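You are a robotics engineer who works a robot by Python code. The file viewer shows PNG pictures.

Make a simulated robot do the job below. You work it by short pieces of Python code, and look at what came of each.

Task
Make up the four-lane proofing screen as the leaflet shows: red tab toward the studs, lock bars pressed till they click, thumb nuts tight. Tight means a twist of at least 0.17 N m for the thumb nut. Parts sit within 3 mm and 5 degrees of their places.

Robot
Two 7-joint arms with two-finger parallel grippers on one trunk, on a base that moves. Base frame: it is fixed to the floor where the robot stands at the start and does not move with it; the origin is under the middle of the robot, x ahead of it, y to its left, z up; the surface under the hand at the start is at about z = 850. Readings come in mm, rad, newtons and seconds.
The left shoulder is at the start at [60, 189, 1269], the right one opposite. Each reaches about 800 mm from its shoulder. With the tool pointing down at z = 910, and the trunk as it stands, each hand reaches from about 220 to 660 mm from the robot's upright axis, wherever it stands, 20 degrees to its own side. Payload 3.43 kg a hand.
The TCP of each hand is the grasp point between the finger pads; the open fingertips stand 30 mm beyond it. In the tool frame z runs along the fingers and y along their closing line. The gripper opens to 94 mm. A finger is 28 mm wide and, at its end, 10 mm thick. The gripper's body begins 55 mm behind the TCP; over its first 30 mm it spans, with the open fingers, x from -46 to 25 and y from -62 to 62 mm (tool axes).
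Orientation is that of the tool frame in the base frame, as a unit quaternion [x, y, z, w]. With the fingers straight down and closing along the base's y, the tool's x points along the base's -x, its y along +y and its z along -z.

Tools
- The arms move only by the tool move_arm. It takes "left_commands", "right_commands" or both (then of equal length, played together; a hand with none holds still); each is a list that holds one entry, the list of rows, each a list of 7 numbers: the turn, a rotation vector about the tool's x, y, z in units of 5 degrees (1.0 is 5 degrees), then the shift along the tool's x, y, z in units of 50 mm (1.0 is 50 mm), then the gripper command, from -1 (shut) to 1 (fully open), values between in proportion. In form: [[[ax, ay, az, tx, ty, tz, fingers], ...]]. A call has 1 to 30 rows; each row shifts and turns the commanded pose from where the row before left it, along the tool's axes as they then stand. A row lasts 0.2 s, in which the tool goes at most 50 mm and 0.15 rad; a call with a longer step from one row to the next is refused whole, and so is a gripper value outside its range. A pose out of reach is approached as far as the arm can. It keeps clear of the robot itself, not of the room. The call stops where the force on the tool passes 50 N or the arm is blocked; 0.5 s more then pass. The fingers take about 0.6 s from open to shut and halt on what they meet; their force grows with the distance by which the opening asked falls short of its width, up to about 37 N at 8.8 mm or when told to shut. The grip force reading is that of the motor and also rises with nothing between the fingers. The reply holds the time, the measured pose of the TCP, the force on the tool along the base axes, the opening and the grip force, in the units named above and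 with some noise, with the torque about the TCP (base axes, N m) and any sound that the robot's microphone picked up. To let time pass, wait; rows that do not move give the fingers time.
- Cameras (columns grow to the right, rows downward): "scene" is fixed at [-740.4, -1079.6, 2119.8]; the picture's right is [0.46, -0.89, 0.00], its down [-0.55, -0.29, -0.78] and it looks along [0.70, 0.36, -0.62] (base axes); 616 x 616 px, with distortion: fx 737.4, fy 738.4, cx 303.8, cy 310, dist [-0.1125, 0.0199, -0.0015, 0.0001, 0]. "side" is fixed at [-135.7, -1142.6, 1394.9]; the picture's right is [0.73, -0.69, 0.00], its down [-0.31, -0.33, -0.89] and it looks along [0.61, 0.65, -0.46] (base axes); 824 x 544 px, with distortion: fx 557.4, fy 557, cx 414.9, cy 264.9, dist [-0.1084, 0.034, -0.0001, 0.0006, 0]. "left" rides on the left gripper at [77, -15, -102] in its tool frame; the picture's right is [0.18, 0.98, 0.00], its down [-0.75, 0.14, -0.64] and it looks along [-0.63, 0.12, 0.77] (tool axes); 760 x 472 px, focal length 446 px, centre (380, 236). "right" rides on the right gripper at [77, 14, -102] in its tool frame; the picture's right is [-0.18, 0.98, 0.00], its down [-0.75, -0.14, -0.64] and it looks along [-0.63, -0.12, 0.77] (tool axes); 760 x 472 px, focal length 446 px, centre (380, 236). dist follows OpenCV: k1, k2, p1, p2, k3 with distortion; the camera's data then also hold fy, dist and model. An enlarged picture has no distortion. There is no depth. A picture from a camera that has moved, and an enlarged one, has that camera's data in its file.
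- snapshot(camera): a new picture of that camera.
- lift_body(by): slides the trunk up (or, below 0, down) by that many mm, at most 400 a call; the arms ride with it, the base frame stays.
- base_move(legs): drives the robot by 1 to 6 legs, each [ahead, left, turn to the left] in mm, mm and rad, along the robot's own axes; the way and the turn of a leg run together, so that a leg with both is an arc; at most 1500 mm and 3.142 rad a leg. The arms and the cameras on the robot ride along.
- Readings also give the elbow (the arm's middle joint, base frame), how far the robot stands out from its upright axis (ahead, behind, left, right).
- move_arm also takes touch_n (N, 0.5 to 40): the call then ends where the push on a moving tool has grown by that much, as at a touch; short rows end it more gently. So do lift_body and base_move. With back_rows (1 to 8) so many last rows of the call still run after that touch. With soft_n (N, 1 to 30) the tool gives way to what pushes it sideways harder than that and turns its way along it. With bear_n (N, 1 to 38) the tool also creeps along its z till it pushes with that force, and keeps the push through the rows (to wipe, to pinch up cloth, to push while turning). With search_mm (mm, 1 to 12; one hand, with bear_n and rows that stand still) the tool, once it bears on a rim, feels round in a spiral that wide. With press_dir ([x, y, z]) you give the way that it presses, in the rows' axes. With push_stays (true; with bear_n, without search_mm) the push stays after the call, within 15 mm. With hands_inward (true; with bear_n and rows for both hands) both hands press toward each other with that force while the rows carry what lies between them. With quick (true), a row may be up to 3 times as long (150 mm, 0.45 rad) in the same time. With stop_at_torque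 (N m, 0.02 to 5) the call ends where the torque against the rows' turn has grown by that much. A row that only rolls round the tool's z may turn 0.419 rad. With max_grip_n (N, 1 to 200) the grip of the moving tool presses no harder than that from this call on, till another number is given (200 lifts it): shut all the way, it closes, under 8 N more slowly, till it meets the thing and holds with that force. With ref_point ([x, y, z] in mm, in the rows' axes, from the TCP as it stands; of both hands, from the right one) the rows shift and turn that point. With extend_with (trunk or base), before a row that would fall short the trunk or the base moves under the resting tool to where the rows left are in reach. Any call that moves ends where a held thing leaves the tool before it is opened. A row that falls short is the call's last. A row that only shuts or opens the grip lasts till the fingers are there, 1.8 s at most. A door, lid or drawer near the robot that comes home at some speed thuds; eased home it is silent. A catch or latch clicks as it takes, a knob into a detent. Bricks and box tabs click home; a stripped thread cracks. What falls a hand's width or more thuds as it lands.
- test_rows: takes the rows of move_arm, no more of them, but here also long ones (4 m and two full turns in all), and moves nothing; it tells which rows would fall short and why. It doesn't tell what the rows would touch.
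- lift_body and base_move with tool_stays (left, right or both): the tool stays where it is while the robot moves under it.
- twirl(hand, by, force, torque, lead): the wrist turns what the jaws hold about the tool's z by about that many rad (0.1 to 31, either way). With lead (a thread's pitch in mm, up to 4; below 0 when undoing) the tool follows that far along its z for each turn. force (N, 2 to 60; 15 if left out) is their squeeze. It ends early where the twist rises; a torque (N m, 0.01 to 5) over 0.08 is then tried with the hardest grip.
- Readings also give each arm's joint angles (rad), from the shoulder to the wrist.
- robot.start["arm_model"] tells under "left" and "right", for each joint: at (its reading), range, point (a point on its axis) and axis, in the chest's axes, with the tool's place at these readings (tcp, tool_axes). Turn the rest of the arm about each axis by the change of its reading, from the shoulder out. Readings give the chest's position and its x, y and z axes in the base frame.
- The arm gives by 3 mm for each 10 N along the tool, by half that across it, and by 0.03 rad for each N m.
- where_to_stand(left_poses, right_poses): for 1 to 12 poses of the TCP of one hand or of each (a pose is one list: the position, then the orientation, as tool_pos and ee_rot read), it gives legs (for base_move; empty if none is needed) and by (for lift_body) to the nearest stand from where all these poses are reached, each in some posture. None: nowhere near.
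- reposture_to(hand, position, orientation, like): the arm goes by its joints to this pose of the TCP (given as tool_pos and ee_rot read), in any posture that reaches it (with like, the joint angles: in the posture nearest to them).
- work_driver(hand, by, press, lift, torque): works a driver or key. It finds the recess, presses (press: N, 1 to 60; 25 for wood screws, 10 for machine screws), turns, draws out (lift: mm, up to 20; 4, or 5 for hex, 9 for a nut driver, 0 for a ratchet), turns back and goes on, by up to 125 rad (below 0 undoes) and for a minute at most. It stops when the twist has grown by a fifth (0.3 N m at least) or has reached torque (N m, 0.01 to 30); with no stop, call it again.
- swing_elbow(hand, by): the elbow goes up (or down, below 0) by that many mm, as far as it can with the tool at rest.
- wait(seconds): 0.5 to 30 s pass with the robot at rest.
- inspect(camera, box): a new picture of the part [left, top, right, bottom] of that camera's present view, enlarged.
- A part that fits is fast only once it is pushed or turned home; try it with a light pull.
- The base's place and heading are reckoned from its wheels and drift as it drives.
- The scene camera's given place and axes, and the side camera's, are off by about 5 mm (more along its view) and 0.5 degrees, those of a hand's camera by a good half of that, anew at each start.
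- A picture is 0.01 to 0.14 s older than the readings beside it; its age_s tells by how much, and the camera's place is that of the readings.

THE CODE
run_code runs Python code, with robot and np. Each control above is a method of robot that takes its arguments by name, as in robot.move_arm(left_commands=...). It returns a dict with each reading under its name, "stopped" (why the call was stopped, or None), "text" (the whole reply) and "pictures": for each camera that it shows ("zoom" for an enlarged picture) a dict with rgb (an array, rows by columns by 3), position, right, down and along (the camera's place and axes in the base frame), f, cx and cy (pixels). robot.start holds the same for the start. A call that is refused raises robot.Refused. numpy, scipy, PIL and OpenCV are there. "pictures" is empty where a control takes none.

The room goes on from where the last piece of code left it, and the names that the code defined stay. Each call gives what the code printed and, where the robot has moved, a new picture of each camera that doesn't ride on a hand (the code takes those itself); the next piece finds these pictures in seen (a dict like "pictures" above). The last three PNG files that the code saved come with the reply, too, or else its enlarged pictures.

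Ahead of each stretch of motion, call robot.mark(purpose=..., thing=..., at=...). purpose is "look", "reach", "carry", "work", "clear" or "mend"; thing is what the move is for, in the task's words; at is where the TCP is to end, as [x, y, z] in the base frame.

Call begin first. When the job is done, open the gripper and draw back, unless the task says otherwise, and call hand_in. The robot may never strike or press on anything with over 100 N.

Request:
begin()

```text
The code runs in /workdir/runs/start0.
clock: 0.0
left_tool_pos: [419.2, 213.3, 1141.6]
left_ee_rot: [0.0, 1.0, -0.001, -0.001]
left_wrist_force: [0.1, -0.1, 0.4]
left_torque: [-0.02, 0.01, 0.0]
left_width: 94.3
left_gripper_force: 0.1
left_joint angles: [0.073, 0.323, 0.225, 1.918, 0.0, 0.674, -0.073]
left_elbow: [221.0, 198.5, 1540.0]
right_tool_pos: [238.8, -500.1, 1083.6]
right_ee_rot: [0.0, 1.0, 0.0, -0.002]
right_wrist_force: [-0.4, -0.8, -0.7]
right_torque: [0.01, 0.0, 0.02]
right_width: 94.2
right_gripper_force: 0.0
right_joint angles: [1.051, 0.375, 0.384, 1.862, 0.0, 0.522, -1.051]
right_elbow: [152.5, -355.4, 1506.3]
trunk travel left (down, up): [-841.0, 149.0]
robot x, y, heading: [-0.1, 3.5, -0.002]
stands out: [465.0, 230.0, 276.0, 562.0]
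chest position: [1.3, -1.9, 1267.9]
chest axes: [[1.0, 0.0, -0.0011], [0.0, 1.0, 0.0009], [0.0011, -0.0009, 1.0]]
at 0 s; pictures: scene, side
```

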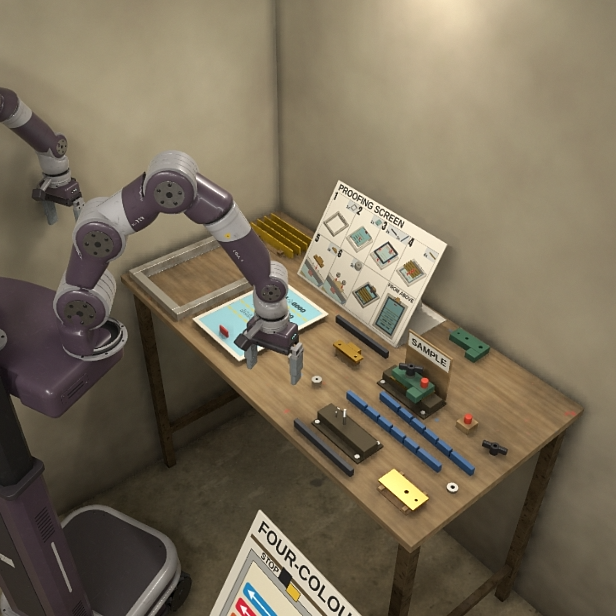

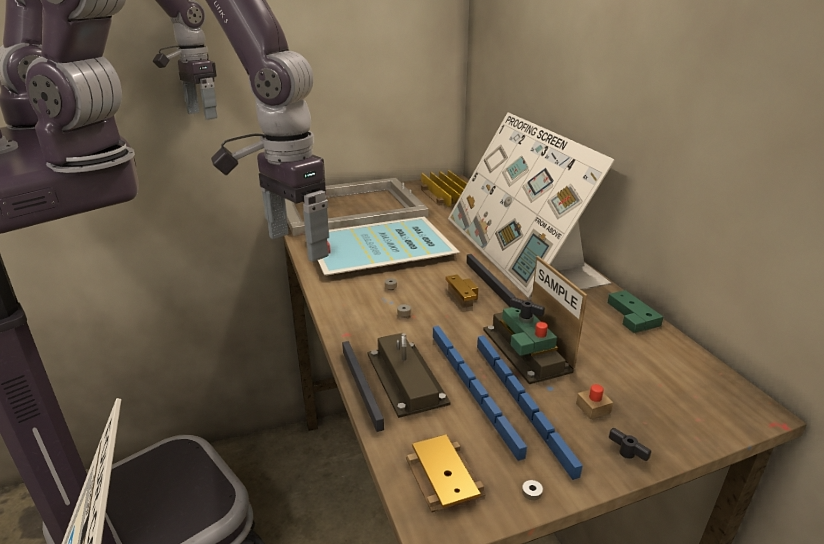

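```python
from PIL import Image
import json
def save(p,name):
    Image.fromarray(p['rgb']).save(name)
print(robot.start.keys())
print(robot.start['arm_model'])
r=robot.inspect(camera='scene',box=[290,170,460,350]); save(r['pictures']['zoom'],'a.png'); print(r['text'], r['pictures']['zoom']['rgb'].shape)
r=robot.inspect(camera='side',box=[440,100,630,300]); save(r['pictures']['zoom'],'b.png')
```

```text
dict_keys(['stopped', 'text', 'clock', 'left_tool_pos', 'left_ee_rot', 'left_wrist_force', 'left_torque', 'left_width', 'left_gripper_force', 'left_joint angles', 'left_elbow', 'right_tool_pos', 'right_ee_rot', 'right_wrist_force', 'right_torque', 'right_width', 'right_gripper_force', 'right_joint angles', 'right_elbow', 'trunk travel left (down, up)', 'robot x, y, heading', 'stands out', 'chest position', 'chest axes', 'pictures', 'arm_model'])
{'left': {'at': [0.07278, 0.32358, 0.22497, 1.91864, 0.0, 0.6744, -0.07295], 'range': [[-2.25147, 2.25147], [-0.31416, 2.70526], [-0.45379, 1.65806], [0.03491, 2.56563], [-2.86234, 2.86234], [-2.00713, 0.95993], [-3.00197, 3.00197]], 'point': [[58.8, 189.8, -99.7], [58.7, 189.9, 0.3], [108.8, 193.7, 150.9], [220.8, 202.0, 268.4], [301.8, 207.9, 222.5], [416.5, 216.1, 78.9], [416.5, 216.0, 8.9]], 'axis': [[-0.0011, 0.0009, 1.0], [-0.0728, 0.9973, -0.0009], [-0.0728, 0.9973, -0.0009], [-0.0728, 0.9973, -0.0009], [-0.6236, -0.0448, 0.7805], [-0.0728, 0.9973, -0.0009], [-0.001, 0.0008, 1.0]], 'slides': [False, False, False, False, False, False, False], 'tcp': [416.7, 215.9, -126.1], 'tool_axes': [[-1.0, 0.0001, -0.001], [0.0001, 1.0, -0.0008], [0.001, -0.0008, -1.0]]}, 'right': {'at': [1.04999, 0.37507, 0.38362, 1.86174, -0.00017, 0.52116, -1.04999], 'range': [[-2.25147, 2.25147], [-0.31416, 2.70526], [-0.45379, 1.65806], [0.03491,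 2.56563], [-2.86234, 2.86234], [-2.00713, 0.95993], [-3.00197, 3.00197]], 'point': [[58.8, -187.8, -99.4], [58.7, -187.7, 0.6], [87.4, -238.1, 148.4], [154.2, -354.6, 240.0], [190.7, -418.1, 182.3], [236.4, -497.7, 22.9], [236.5, -497.7, -47.1]], 'axis': [[0.0011, -0.0009, -1.0], [0.8674, 0.4976, 0.0005], [0.8674, 0.4976, 0.0005], [0.8674, 0.4976, 0.0005], [0.2487, -0.4326, -0.8666], [0.8673, 0.4977, 0.0004], [0.001, -0.0009, -1.0]], 'slides': [False, False, False, False, False, False, False], 'tcp': [236.6, -497.8, -182.1], 'tool_axes': [[-1.0, -0.0001, -0.001], [-0.0001, 1.0, -0.0009], [0.001, -0.0009, -1.0]]}}
3.40 times; it has an f, cx and cy of its own (616, 616, 3)
at 0 s; pictures: a.png, b.png
```

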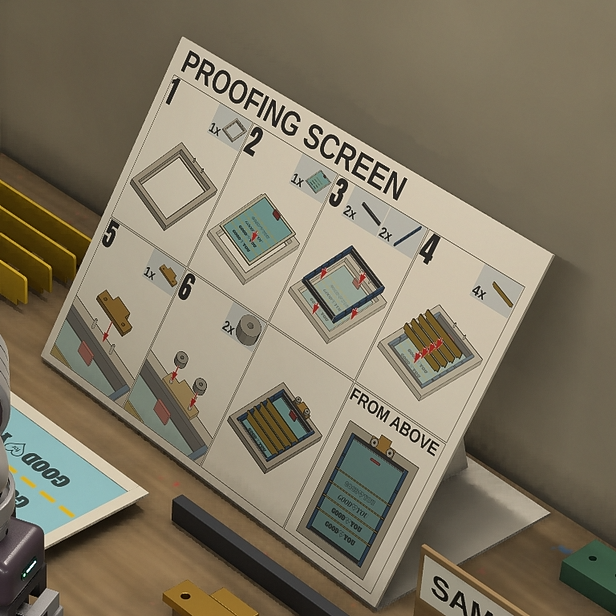

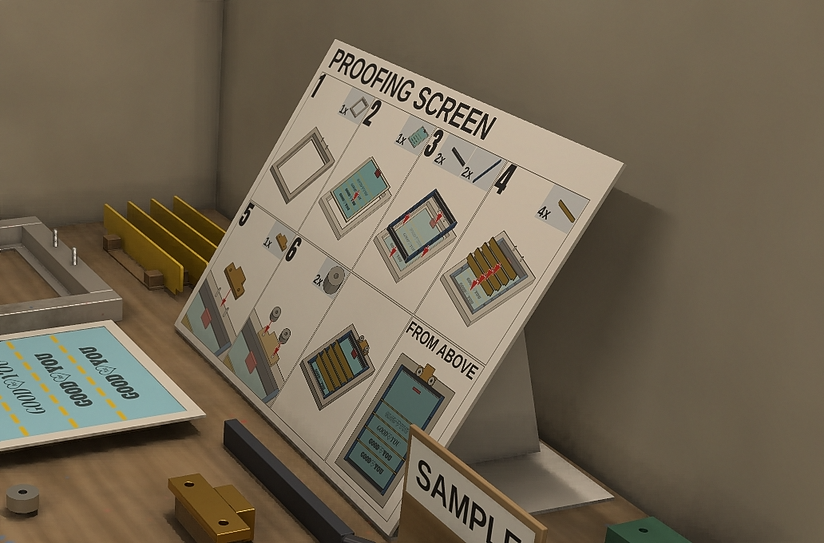

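```python
def zoom(cam,box,name=None):
    r=robot.inspect(camera=cam,box=list(box)); p=r['pictures']['zoom']
    if name: save(p,name)
    return p
zoom('scene',[315,185,395,265],'a.png');
zoom('scene',[360,210,440,290],'b.png');
zoom('scene',[295,228,375,308],'c.png');
```

```text
at 0 s; pictures: a.png, b.png, c.png
```

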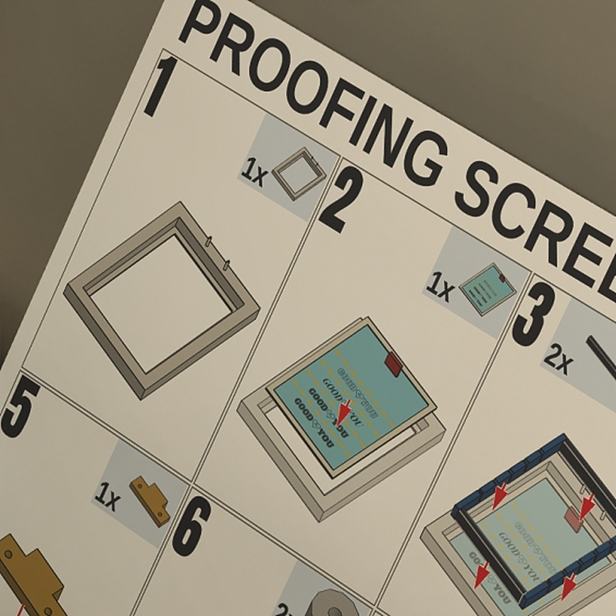

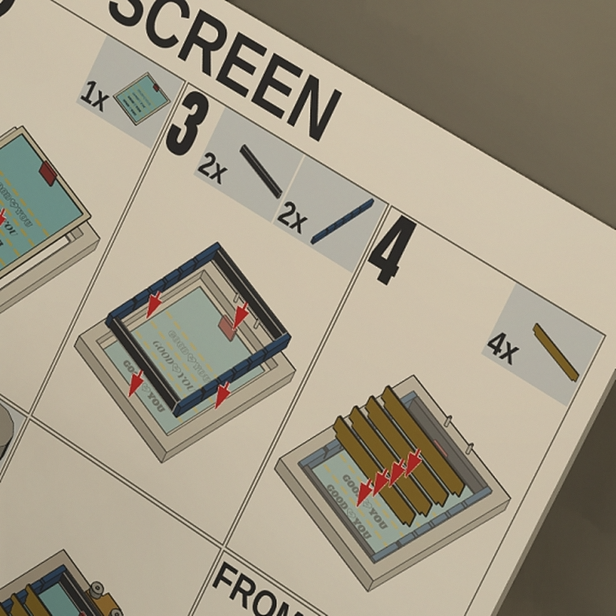

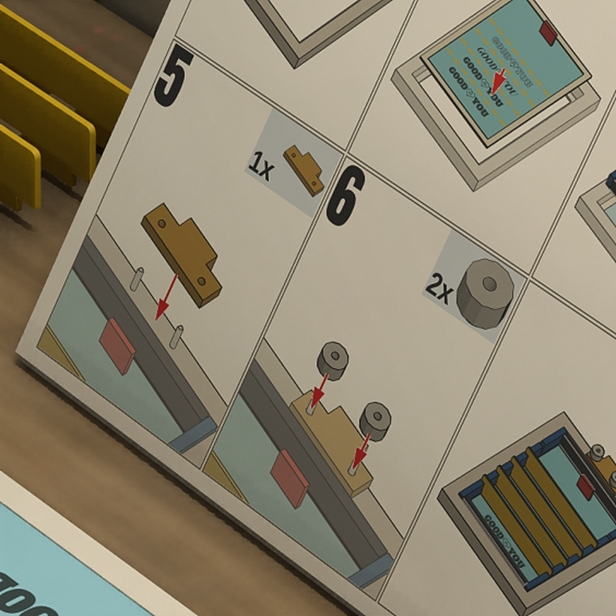

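```python
zoom('scene',[345,270,425,350],'a.png');
zoom('scene',[120,200,320,380],'b.png');
zoom('side',[280,160,480,290],'c.png');
```

```text
at 0 s; pictures: a.png, b.png, c.png
```

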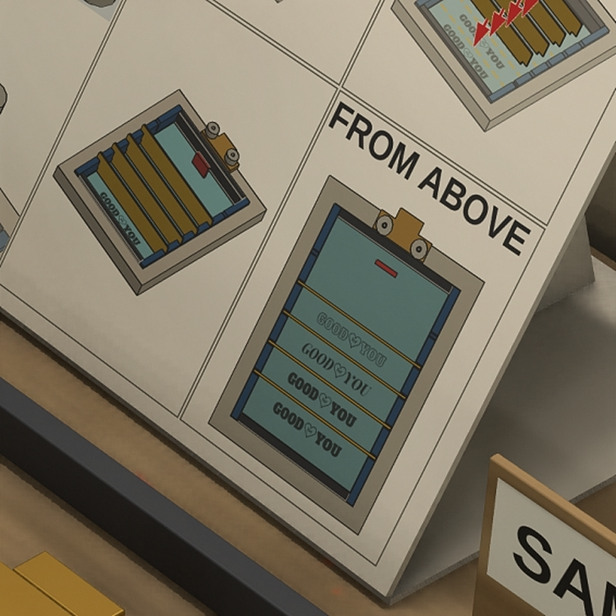

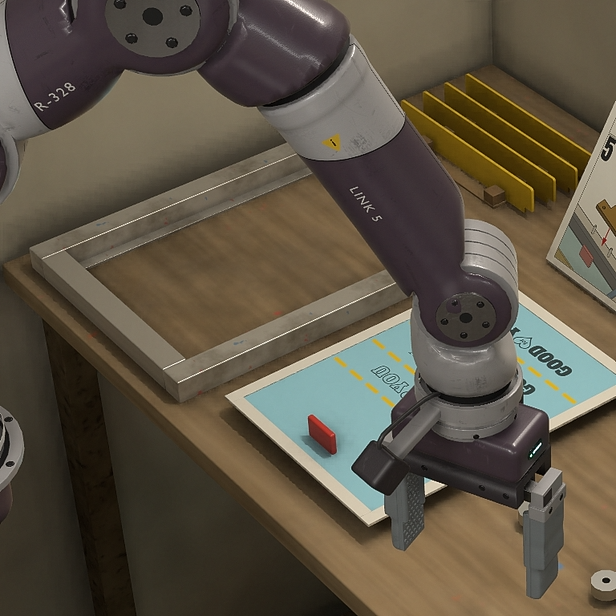

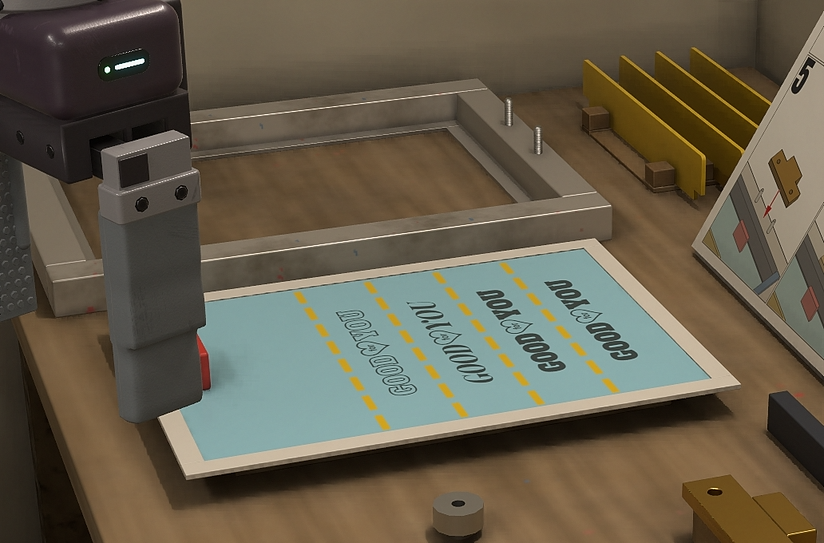

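```python
zoom('side',[330,240,560,440],'a.png');
pl=robot.snapshot(camera='left')['pictures']['left']; save(pl,'b.png')
pr=robot.snapshot(camera='right')['pictures']['right']; save(pr,'c.png')
print({k:v for k,v in pl.items() if k!='rgb'})
print({k:v for k,v in robot.start['pictures']['side'].items() if k!='rgb'})
```

```text
{'position': array([ 342. ,  198.7, 1243.6]), 'right': array([-1.843e-01,  9.829e-01, -2.000e-04]), 'down': array([0.7543, 0.1416, 0.6411]), 'along': array([ 0.6301,  0.118 , -0.7675]), 'f': 445.7, 'cx': 380.0, 'cy': 236.0, 'age_s': 0.024}
{'position': array([ -135.7, -1142.6,  1394.9]), 'right': array([ 0.7267, -0.687 ,  0.    ]), 'down': array([-0.3148, -0.333 , -0.8888]), 'along': array([ 0.6106,  0.6459, -0.4583]), 'f': 557.4, 'cx': 414.9, 'cy': 264.9, 'fy': 557.0, 'dist': array([-1.084e-01,  3.400e-02, -1.000e-04,  6.000e-04,  0.000e+00]), 'model': 'radial', 'age_s': 0.029}
at 0 s; pictures: a.png, b.png, c.png
```

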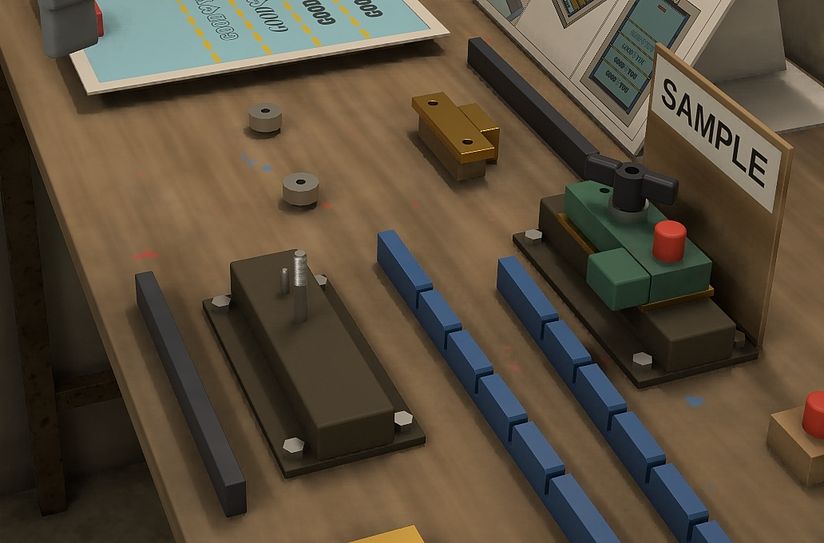

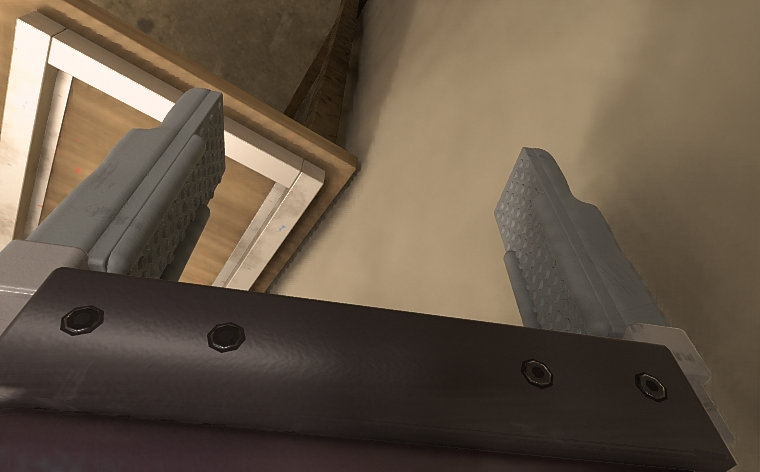

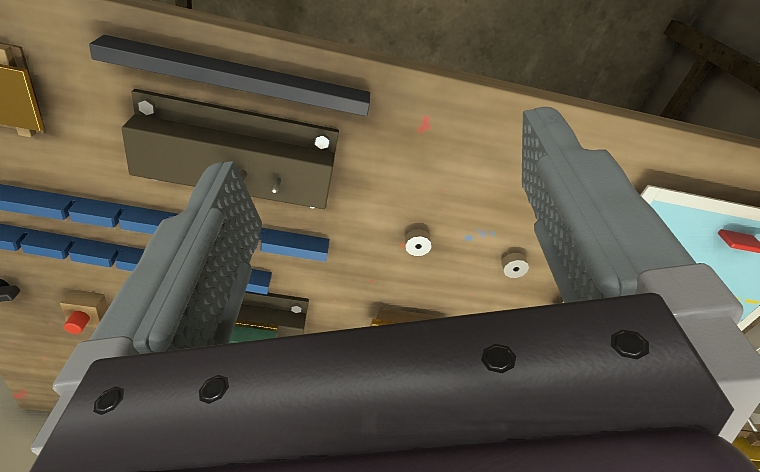

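```python
import cv2
from scipy.spatial.transform import Rotation as Rot
np.set_printoptions(precision=2,suppress=True,linewidth=150)
def axes(p):
    M=np.array([p['right'],p['down'],p['along']],float)
    return M
def ray(p,u,v):
    fx=p['f']; fy=p.get('fy',fx)
    if 'dist' in p and p['dist'] is not None:
        K=np.array([[fx,0,p['cx']],[0,fy,p['cy']],[0,0,1]])
        x,y=cv2.undistortPoints(np.array([[[u,v]]],float),K,np.array(p['dist'],float))[0,0]
    else:
        x=(u-p['cx'])/fx;y=(v-p['cy'])/fy
    d=axes(p).T@np.array([x,y,1.]); return np.array(p['position'],float),d/np.linalg.norm(d)
def onz(p,u,v,z):
    o,d=ray(p,u,v); return o+d*(z-o[2])/d[2]
def proj(p,P):
    P=np.atleast_2d(np.array(P,float)); c=(P-np.array(p['position']))@axes(p).T
    x=c[:,0]/c[:,2];y=c[:,1]/c[:,2]
    fx=p['f']; fy=p.get('fy',fx)
    if 'dist' in p and p['dist'] is not None:
        k1,k2,p1,p2,k3=p['dist']; r2=x*x+y*y; k=1+k1*r2+k2*r2*r2+k3*r2**3
        x,y=x*k+2*p1*x*y+p2*(r2+2*x*x), y*k+p1*(r2+2*y*y)+2*p2*x*y
    return np.stack([fx*x+p['cx'],fy*y+p['cy']],1)
def tri(*obs):
    A=np.zeros((3,3));b=np.zeros(3);L=[]
    for p,u,v in obs:
        o,d=ray(p,u,v); M=np.eye(3)-np.outer(d,d);A+=M;b+=M@o;L.append((o,M))
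    X=np.linalg.solve(A,b); return X,[round(float(np.linalg.norm(M@(X-o))),2) for o,M in L]
def ortho(p,x0,x1,y0,y1,z,s=2,grid=50):
    # picture: up=+x, left=+y
    W=int((y1-y0)*s);H=int((x1-x0)*s)
    jj,ii=np.meshgrid(np.arange(W),np.arange(H))
    P=np.stack([x1-ii.ravel()/s,y1-jj.ravel()/s,np.full(W*H,z)],1)
    uv=proj(p,P).astype(np.float32)
    im=cv2.remap(p['rgb'],uv[:,0].reshape(H,W),uv[:,1].reshape(H,W),cv2.INTER_CUBIC).copy()
    if grid:
        ov=im.copy()
        for x in np.arange(np.ceil(x0/grid)*grid,x1,grid):
            i=int(round((x1-x)*s)); cv2.line(ov,(0,i),(W,i),(255,255,255),1); cv2.putText(im,'%d'%x,(2,i-2),0,0.4,(255,255,0),1);cv2.putText(ov,'%d'%x,(2,i-2),0,0.4,(255,255,0),1)
        for y in np.arange(np.ceil(y0/grid)*grid,y1,grid):
            j=int(round((y1-y)*s)); cv2.line(ov,(j,0),(j,H),(255,255,255),1); cv2.putText(im,'%d'%y,(j+2,12),0,0.4,(255,255,0),1);cv2.putText(ov,'%d'%y,(j+2,12),0,0.4,(255,255,0),1)
        im=cv2.addWeighted(im,0.75,ov,0.25,0)
    return im
def sv(im,name): Image.fromarray(im).save(name)
S0=robot.start['pictures']['scene'];D0=robot.start['pictures']['side']
sv(ortho(S0,100,850,-1000,350,850,s=1),'a.png')
sv(ortho(D0,100,850,-1000,350,850,s=1),'b.png')
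sv(ortho(pr,100,600,-900,-200,850,s=1.8),'c.png')
```

```text
at 0 s; pictures: a.png, b.png, c.png
```

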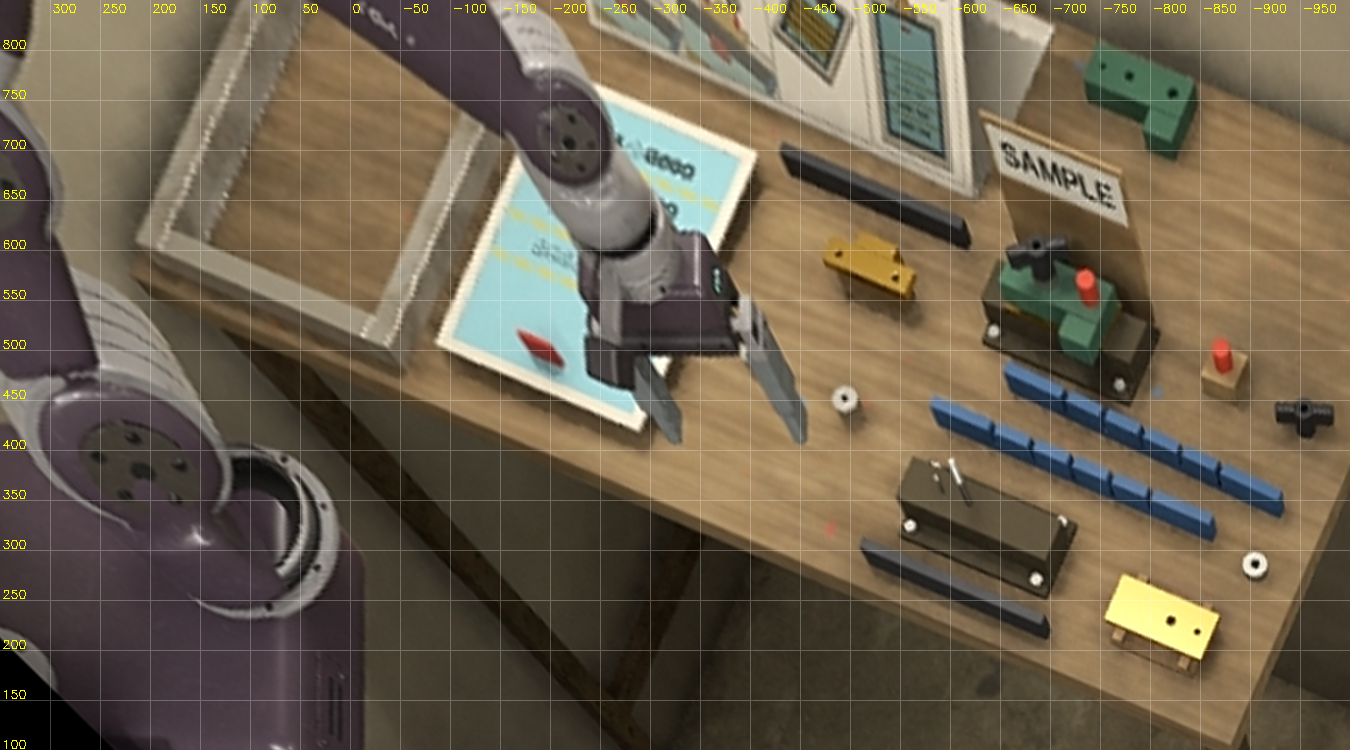

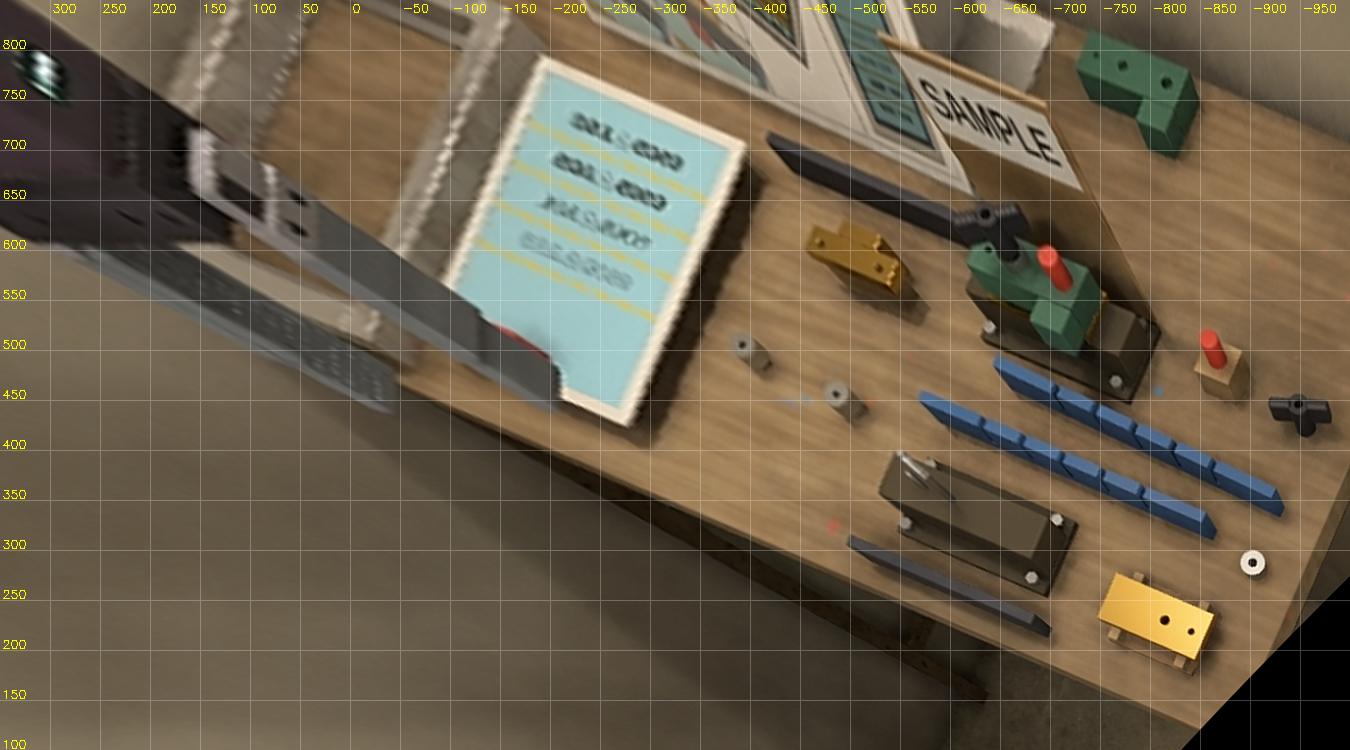

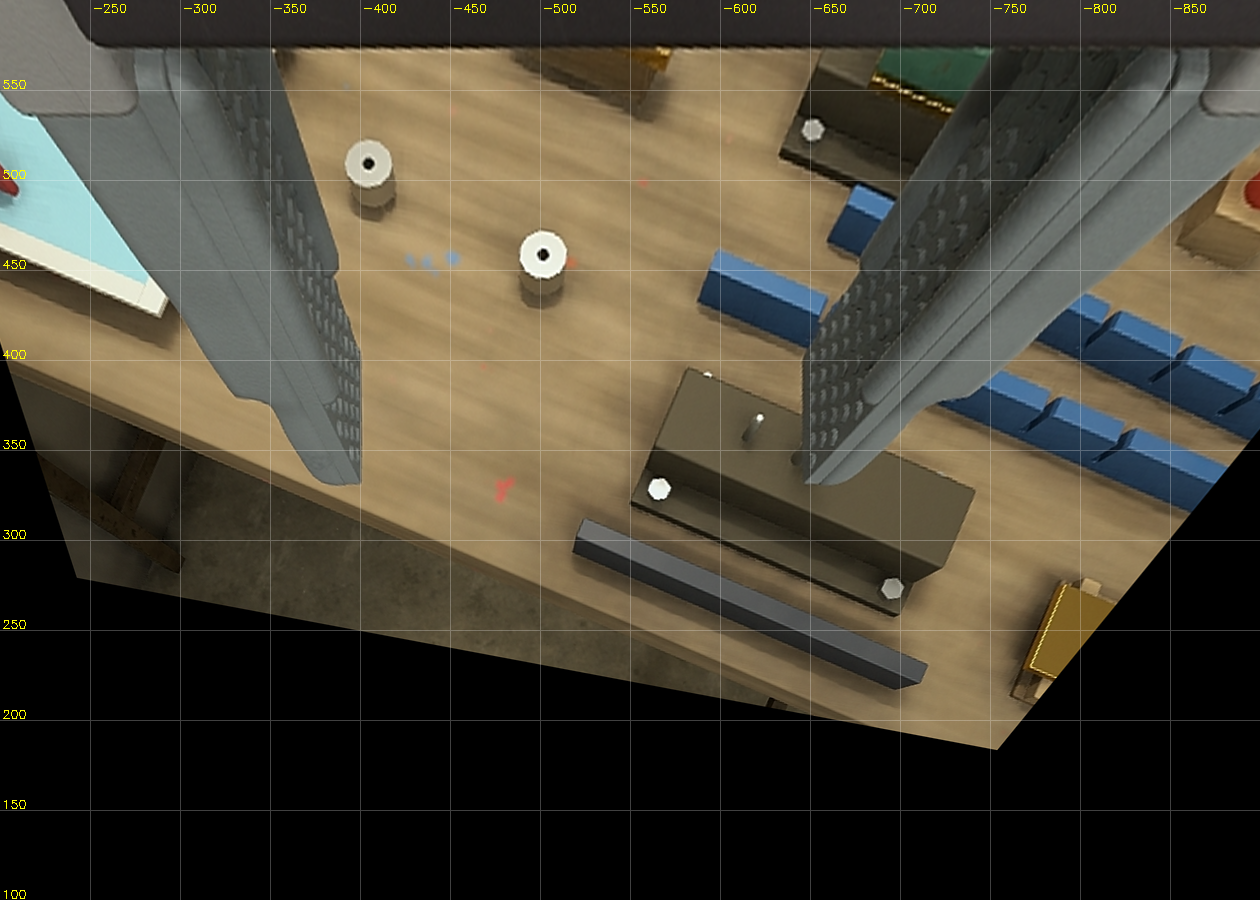

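```python
zoom('scene',[0,300,420,616],'a.png');
zoom('side',[0,200,420,544],'b.png');
zoom('scene',[190,490,370,616],'c.png');
```

```text
at 0 s; pictures: a.png, b.png, c.png
```

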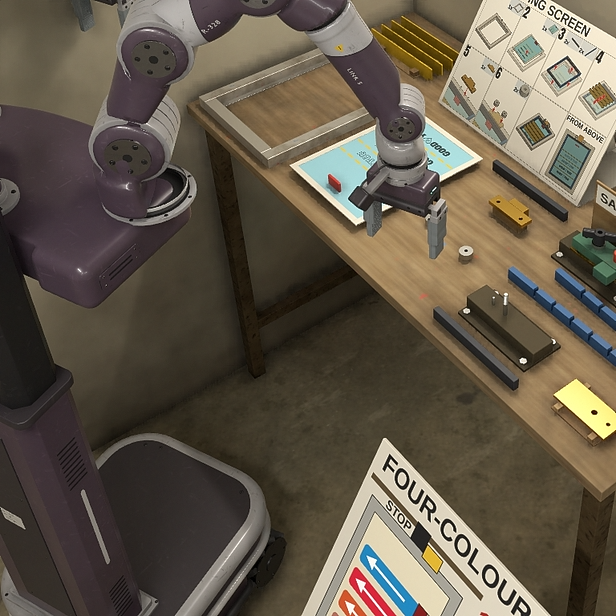

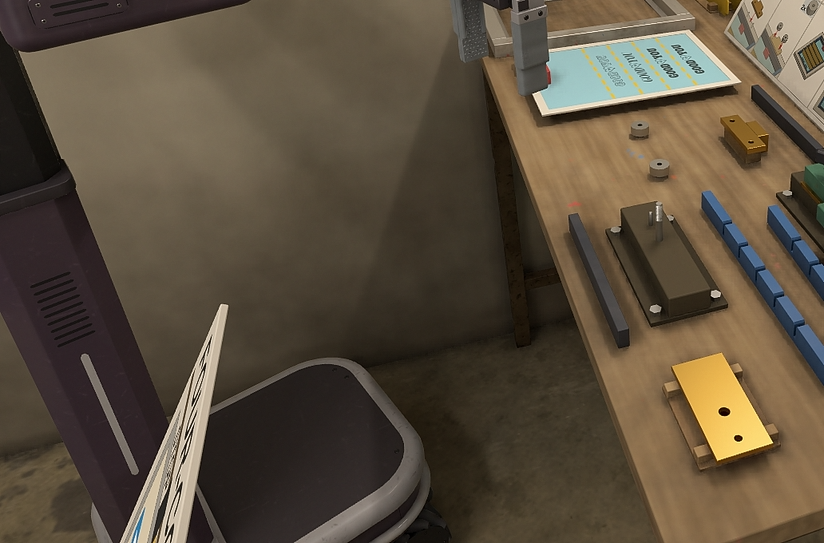

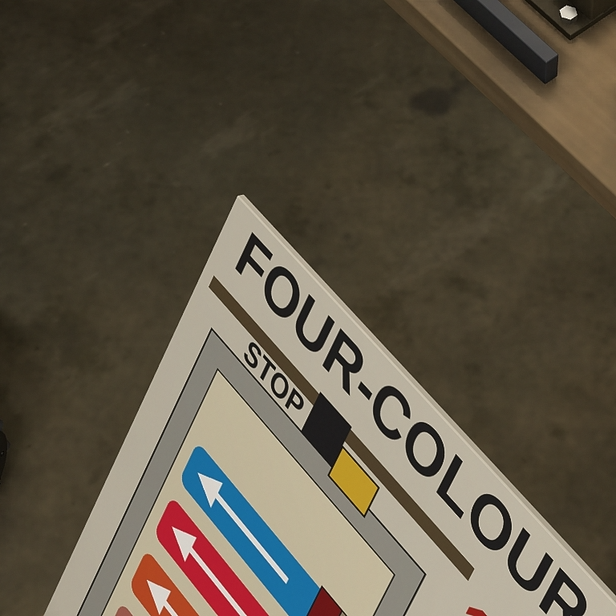

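```python
print('sign',tri((S0,260,511),(D0,119,399)))
print('sign lower', [onz(S0,211,615,z) for z in (900,850,800)], [onz(D0,63,543,z) for z in (900,850,800)])
print('wall floor',onz(S0,65,503,0),onz(S0,160,452,0),onz(D0,0,466,0),onz(D0,290,403,0))
print('leg',onz(S0,170,465,0),onz(D0,312,430,0))
print('table corners',tri((S0,408,551),(D0,410,590)),tri((S0,583,408),(D0,806,425)),tri((S0,121,276),(pl,360,166)))
zA=zoom('side',[380,160,480,225],'a.png');
zB=zoom('scene',[240,200,320,280],'b.png');
zC=zoom('scene',[115,230,225,340],'c.png');
```

```text
sign (array([ -66.77, -641.02, 1030.87]), [1.81, 1.81])
sign lower [array([-224.62, -625.24,  900.  ]), array([-203.47, -606.62,  850.  ]), array([-182.33, -588.  ,  800.  ])] [array([-160.51, -647.81,  900.  ]), array([-163.01, -597.82,  850.  ]), array([-165.52, -547.83,  800.  ])]
wall floor [268.84 397.15   0.  ] [622.99 238.18   0.  ] [-292.24  709.92    0.  ] [614.88 327.62   0.  ]
leg [589.28 168.46   0.  ] [595.1  154.47   0.  ]
table corners (array([ 108.48, -877.29,  818.65]), [5.76, 5.76]) (array([  663.71, -1114.79,   841.72]), [1.4, 1.4]) (array([581.51, 222.61, 843.2 ]), [0.24, 0.24])
at 0 s; pictures: a.png, b.png, c.png
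```

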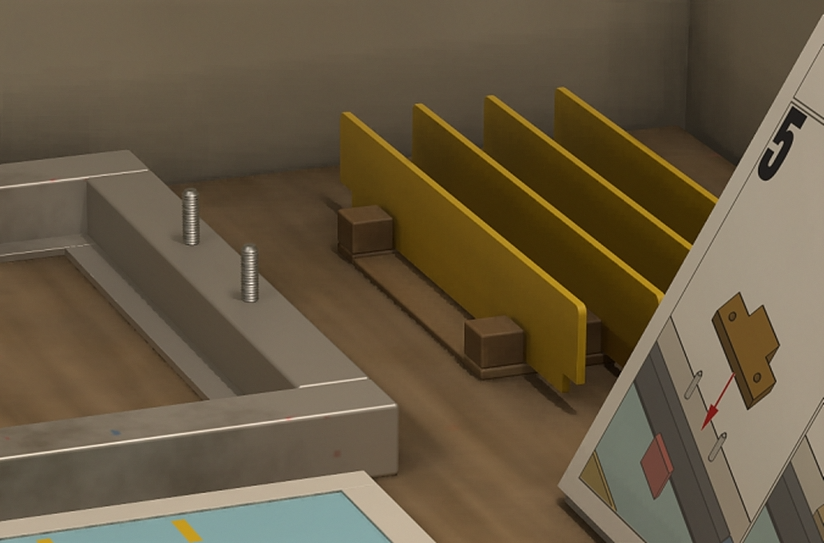

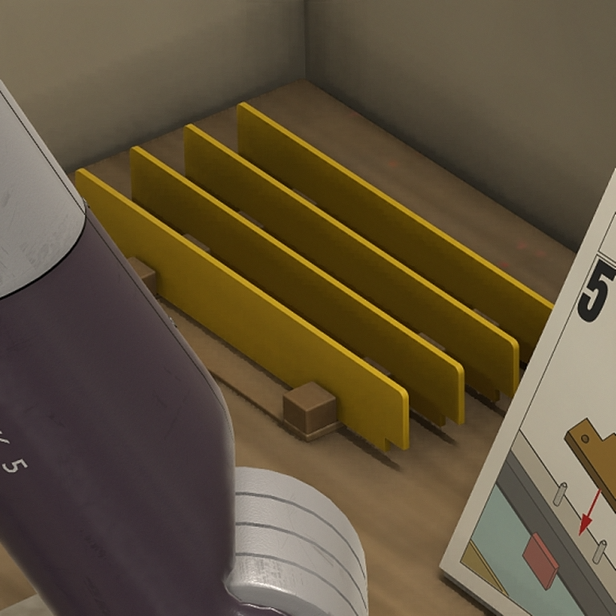

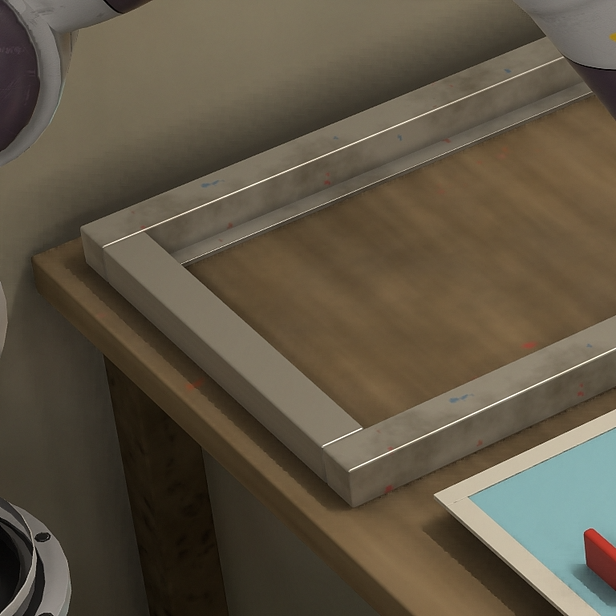

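```python
zL=zoom('left',[0,0,380,300],'a.png');
zT=zoom('scene',[190,300,260,370],'b.png');
zR=zoom('right',[620,170,760,330],'c.png');
for p in (zL,zT,zR): print(p['rgb'].shape)
```

```text
(472, 760, 3)
(616, 616, 3)
(472, 760, 3)
at 0 s; pictures: a.png, b.png, c.png
```

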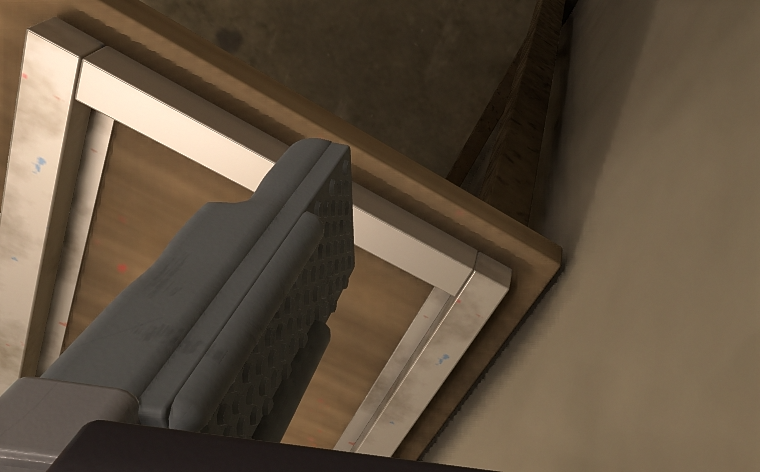

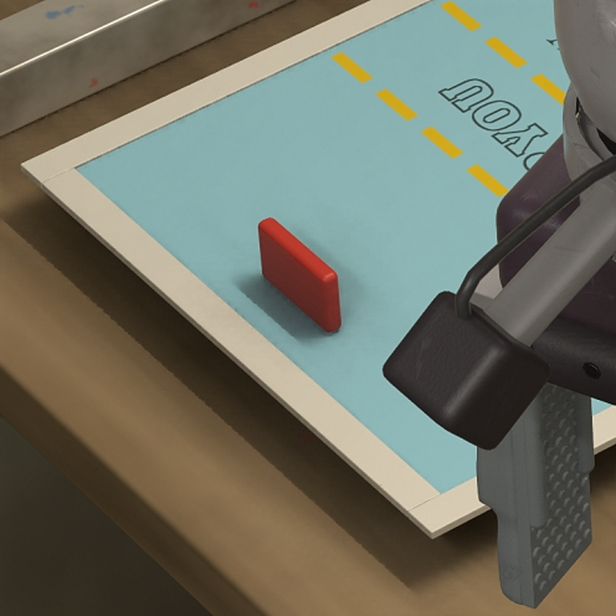

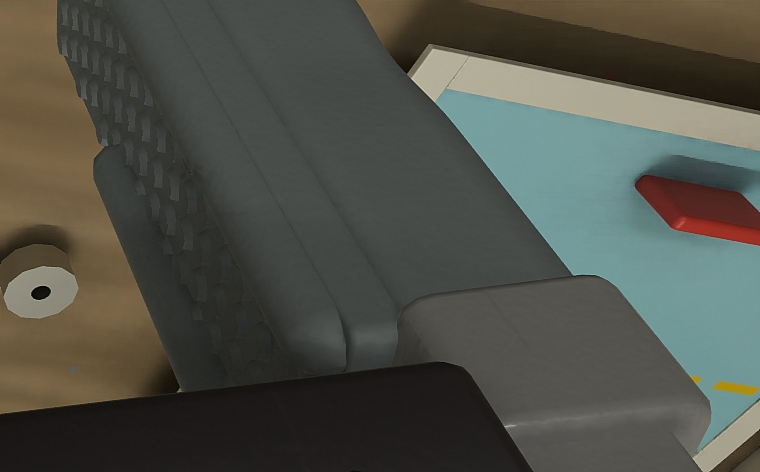

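```python
print('FL top',tri((zC,81,229),(zL,509,287)))
print('FR top',tri((zC,350,470),(zL,28,29)))
print('FR bot',tri((zC,353,506),(zL,55,16)))
print('FL bot',tri((zC,85,262),(zL,511,269)))
print('inner FL',tri((zC,143,231),(zL,456,296)))
print('inner FR',tri((zC,362,428),(zL,76,99)))
print('table corner',tri((zC,32,256),(zL,561,264)))
print('red spot',tri((zC,529,346),(zL,122,268)))
print('screen FR',tri((zT,432,533),(zR,432,46)))
print('tab',tri((zT,331,274),(zR,678,224)), tri((zT,336,333),(zR,642,176)))
zD=zoom('side',[300,205,470,285],'a.png');
zE=zoom('scene',[275,275,345,345],'b.png');
zF=zoom('side',[375,262,485,335],'c.png');
```

```text
FL top (array([587.14, 189.03, 871.74]), [2.33, 2.33])
FR top (array([481.78, -57.42, 873.32]), [1.35, 1.35])
FR bot (array([480.91, -57.1 , 851.18]), [1.48, 1.48])
FL bot (array([585.89, 188.54, 851.64]), [2.91, 2.91])
inner FL (array([598.66, 156.95, 873.74]), [2.28, 2.28])
inner FR (array([512.62, -43.38, 873.59]), [2.0, 2.0])
table corner (array([579.04, 219.73, 848.68]), [2.02, 2.02])
red spot (array([633.49, -60.25, 850.01]), [2.17, 2.17])
screen FR (array([ 460.59, -261.1 ,  804.83]), [0.33, 0.33])
tab (array([ 455.99, -238.19,  904.29]), [2.92, 2.92]) (array([ 447.98, -243.34,  890.54]), [3.23, 3.23])
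at 0 s; pictures: a.png, b.png, c.png
```

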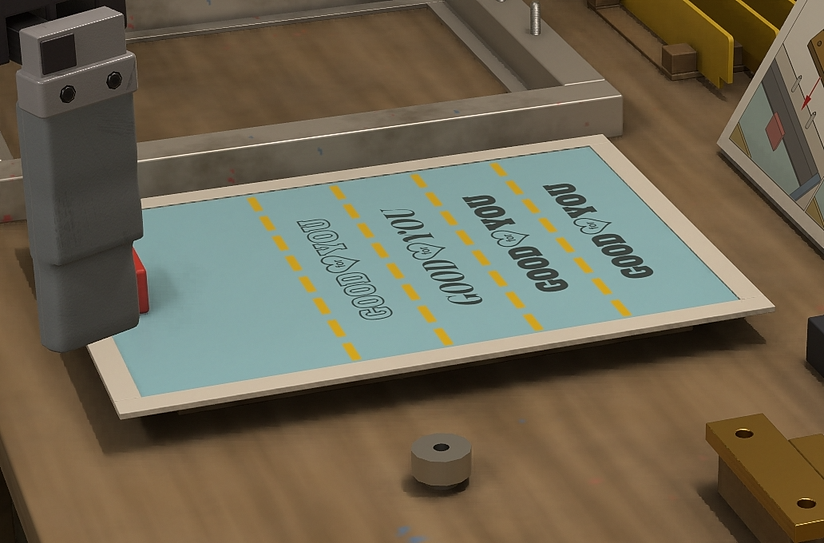

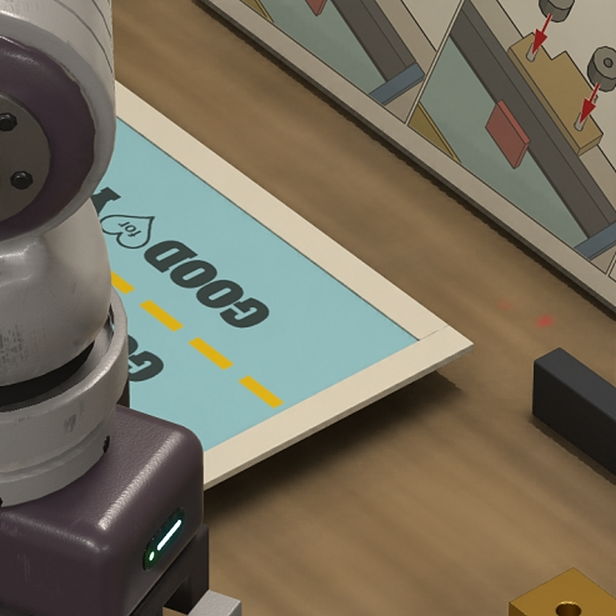

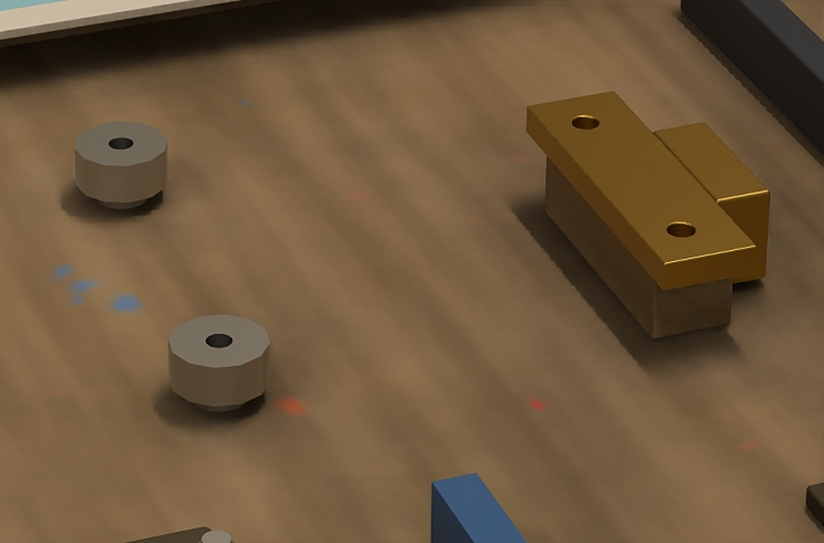

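```python
zG=zoom('side',[420,315,530,400],'a.png');
zH=zoom('side',[470,390,600,485],'b.png');
zI=zoom('scene',[340,380,480,490],'c.png');
```

```text
at 0 s; pictures: a.png, b.png, c.png
```

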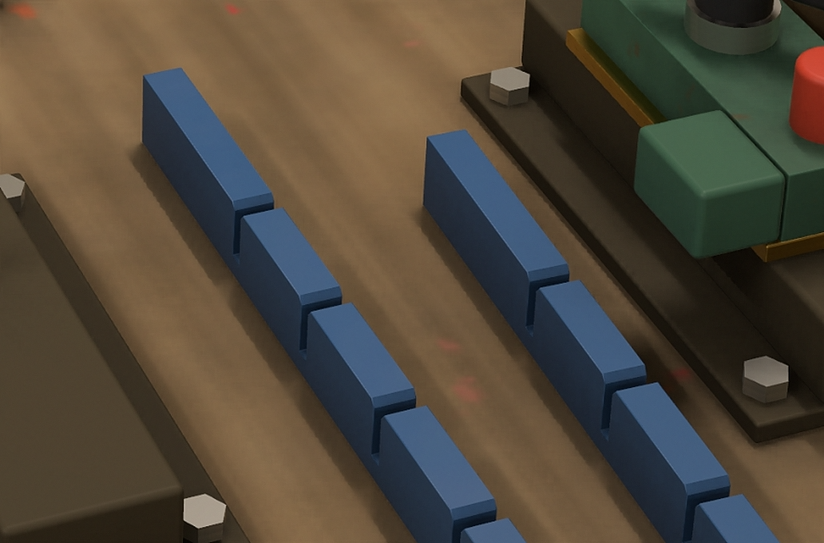

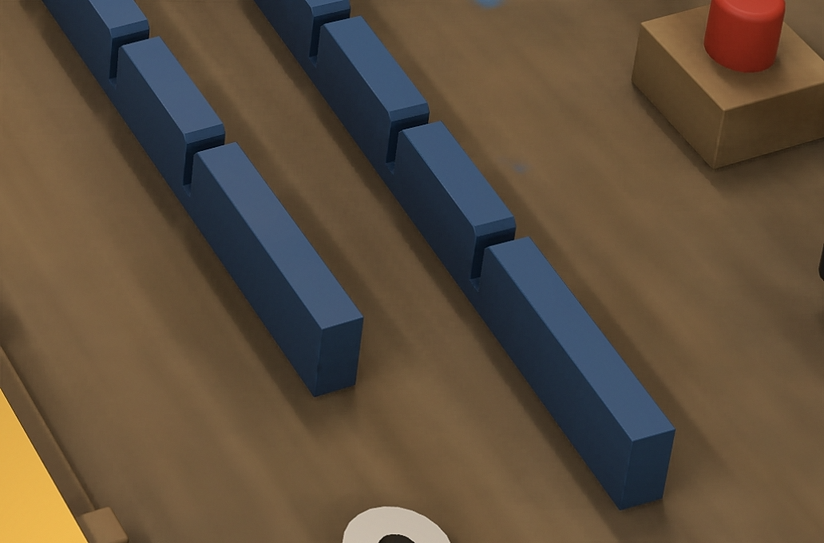

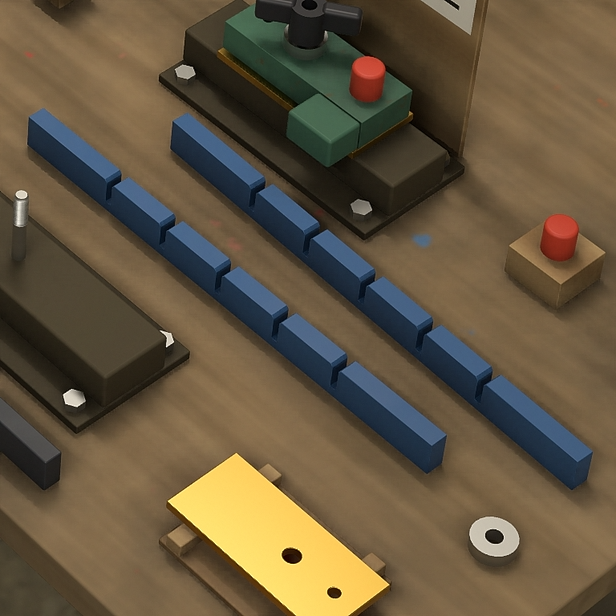

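```python
zJ=zoom('right',[60,10,400,220],'a.png');
zK=zoom('side',[325,330,465,440],'b.png');
zM=zoom('scene',[280,370,400,490],'c.png');
```

```text
at 0 s; pictures: a.png, b.png, c.png
```

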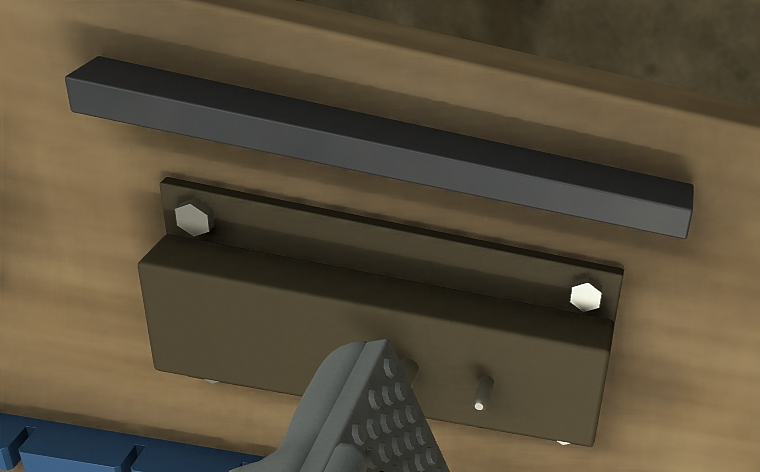

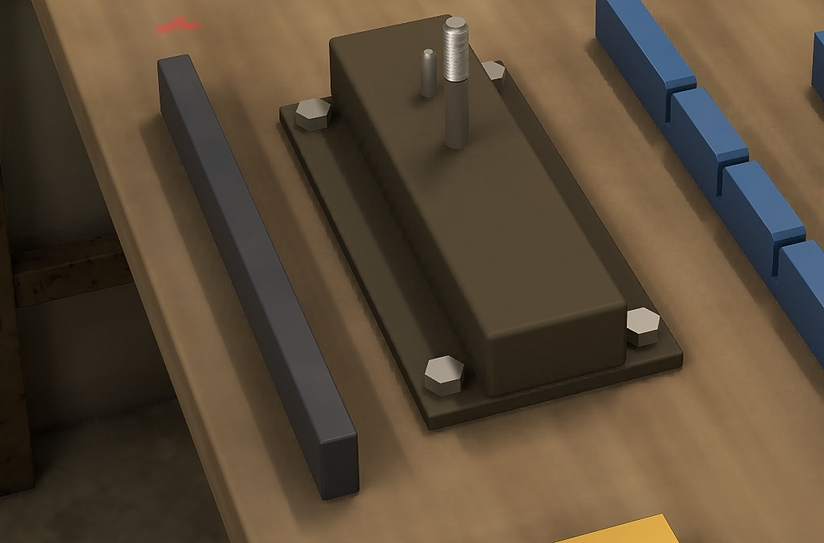

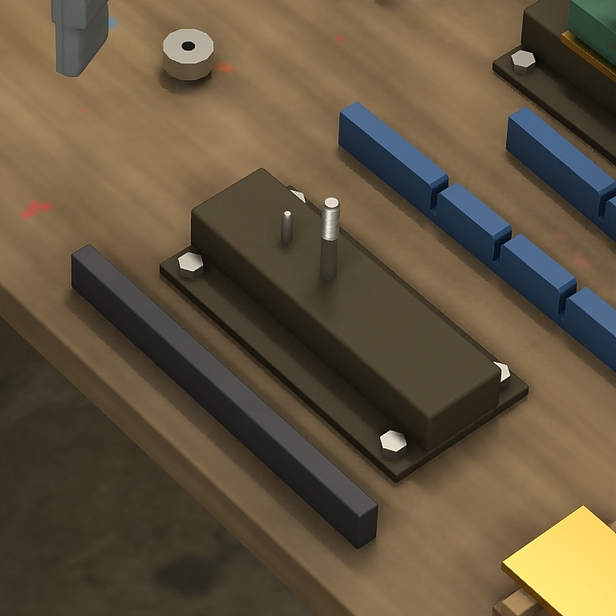

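```python
zN=zoom('right',[250,100,590,320],'a.png');
zO=zoom('scene',[315,300,400,385],'b.png');
zP=zoom('side',[280,170,440,245],'c.png');
```

```text
at 0 s; pictures: a.png, b.png, c.png
```

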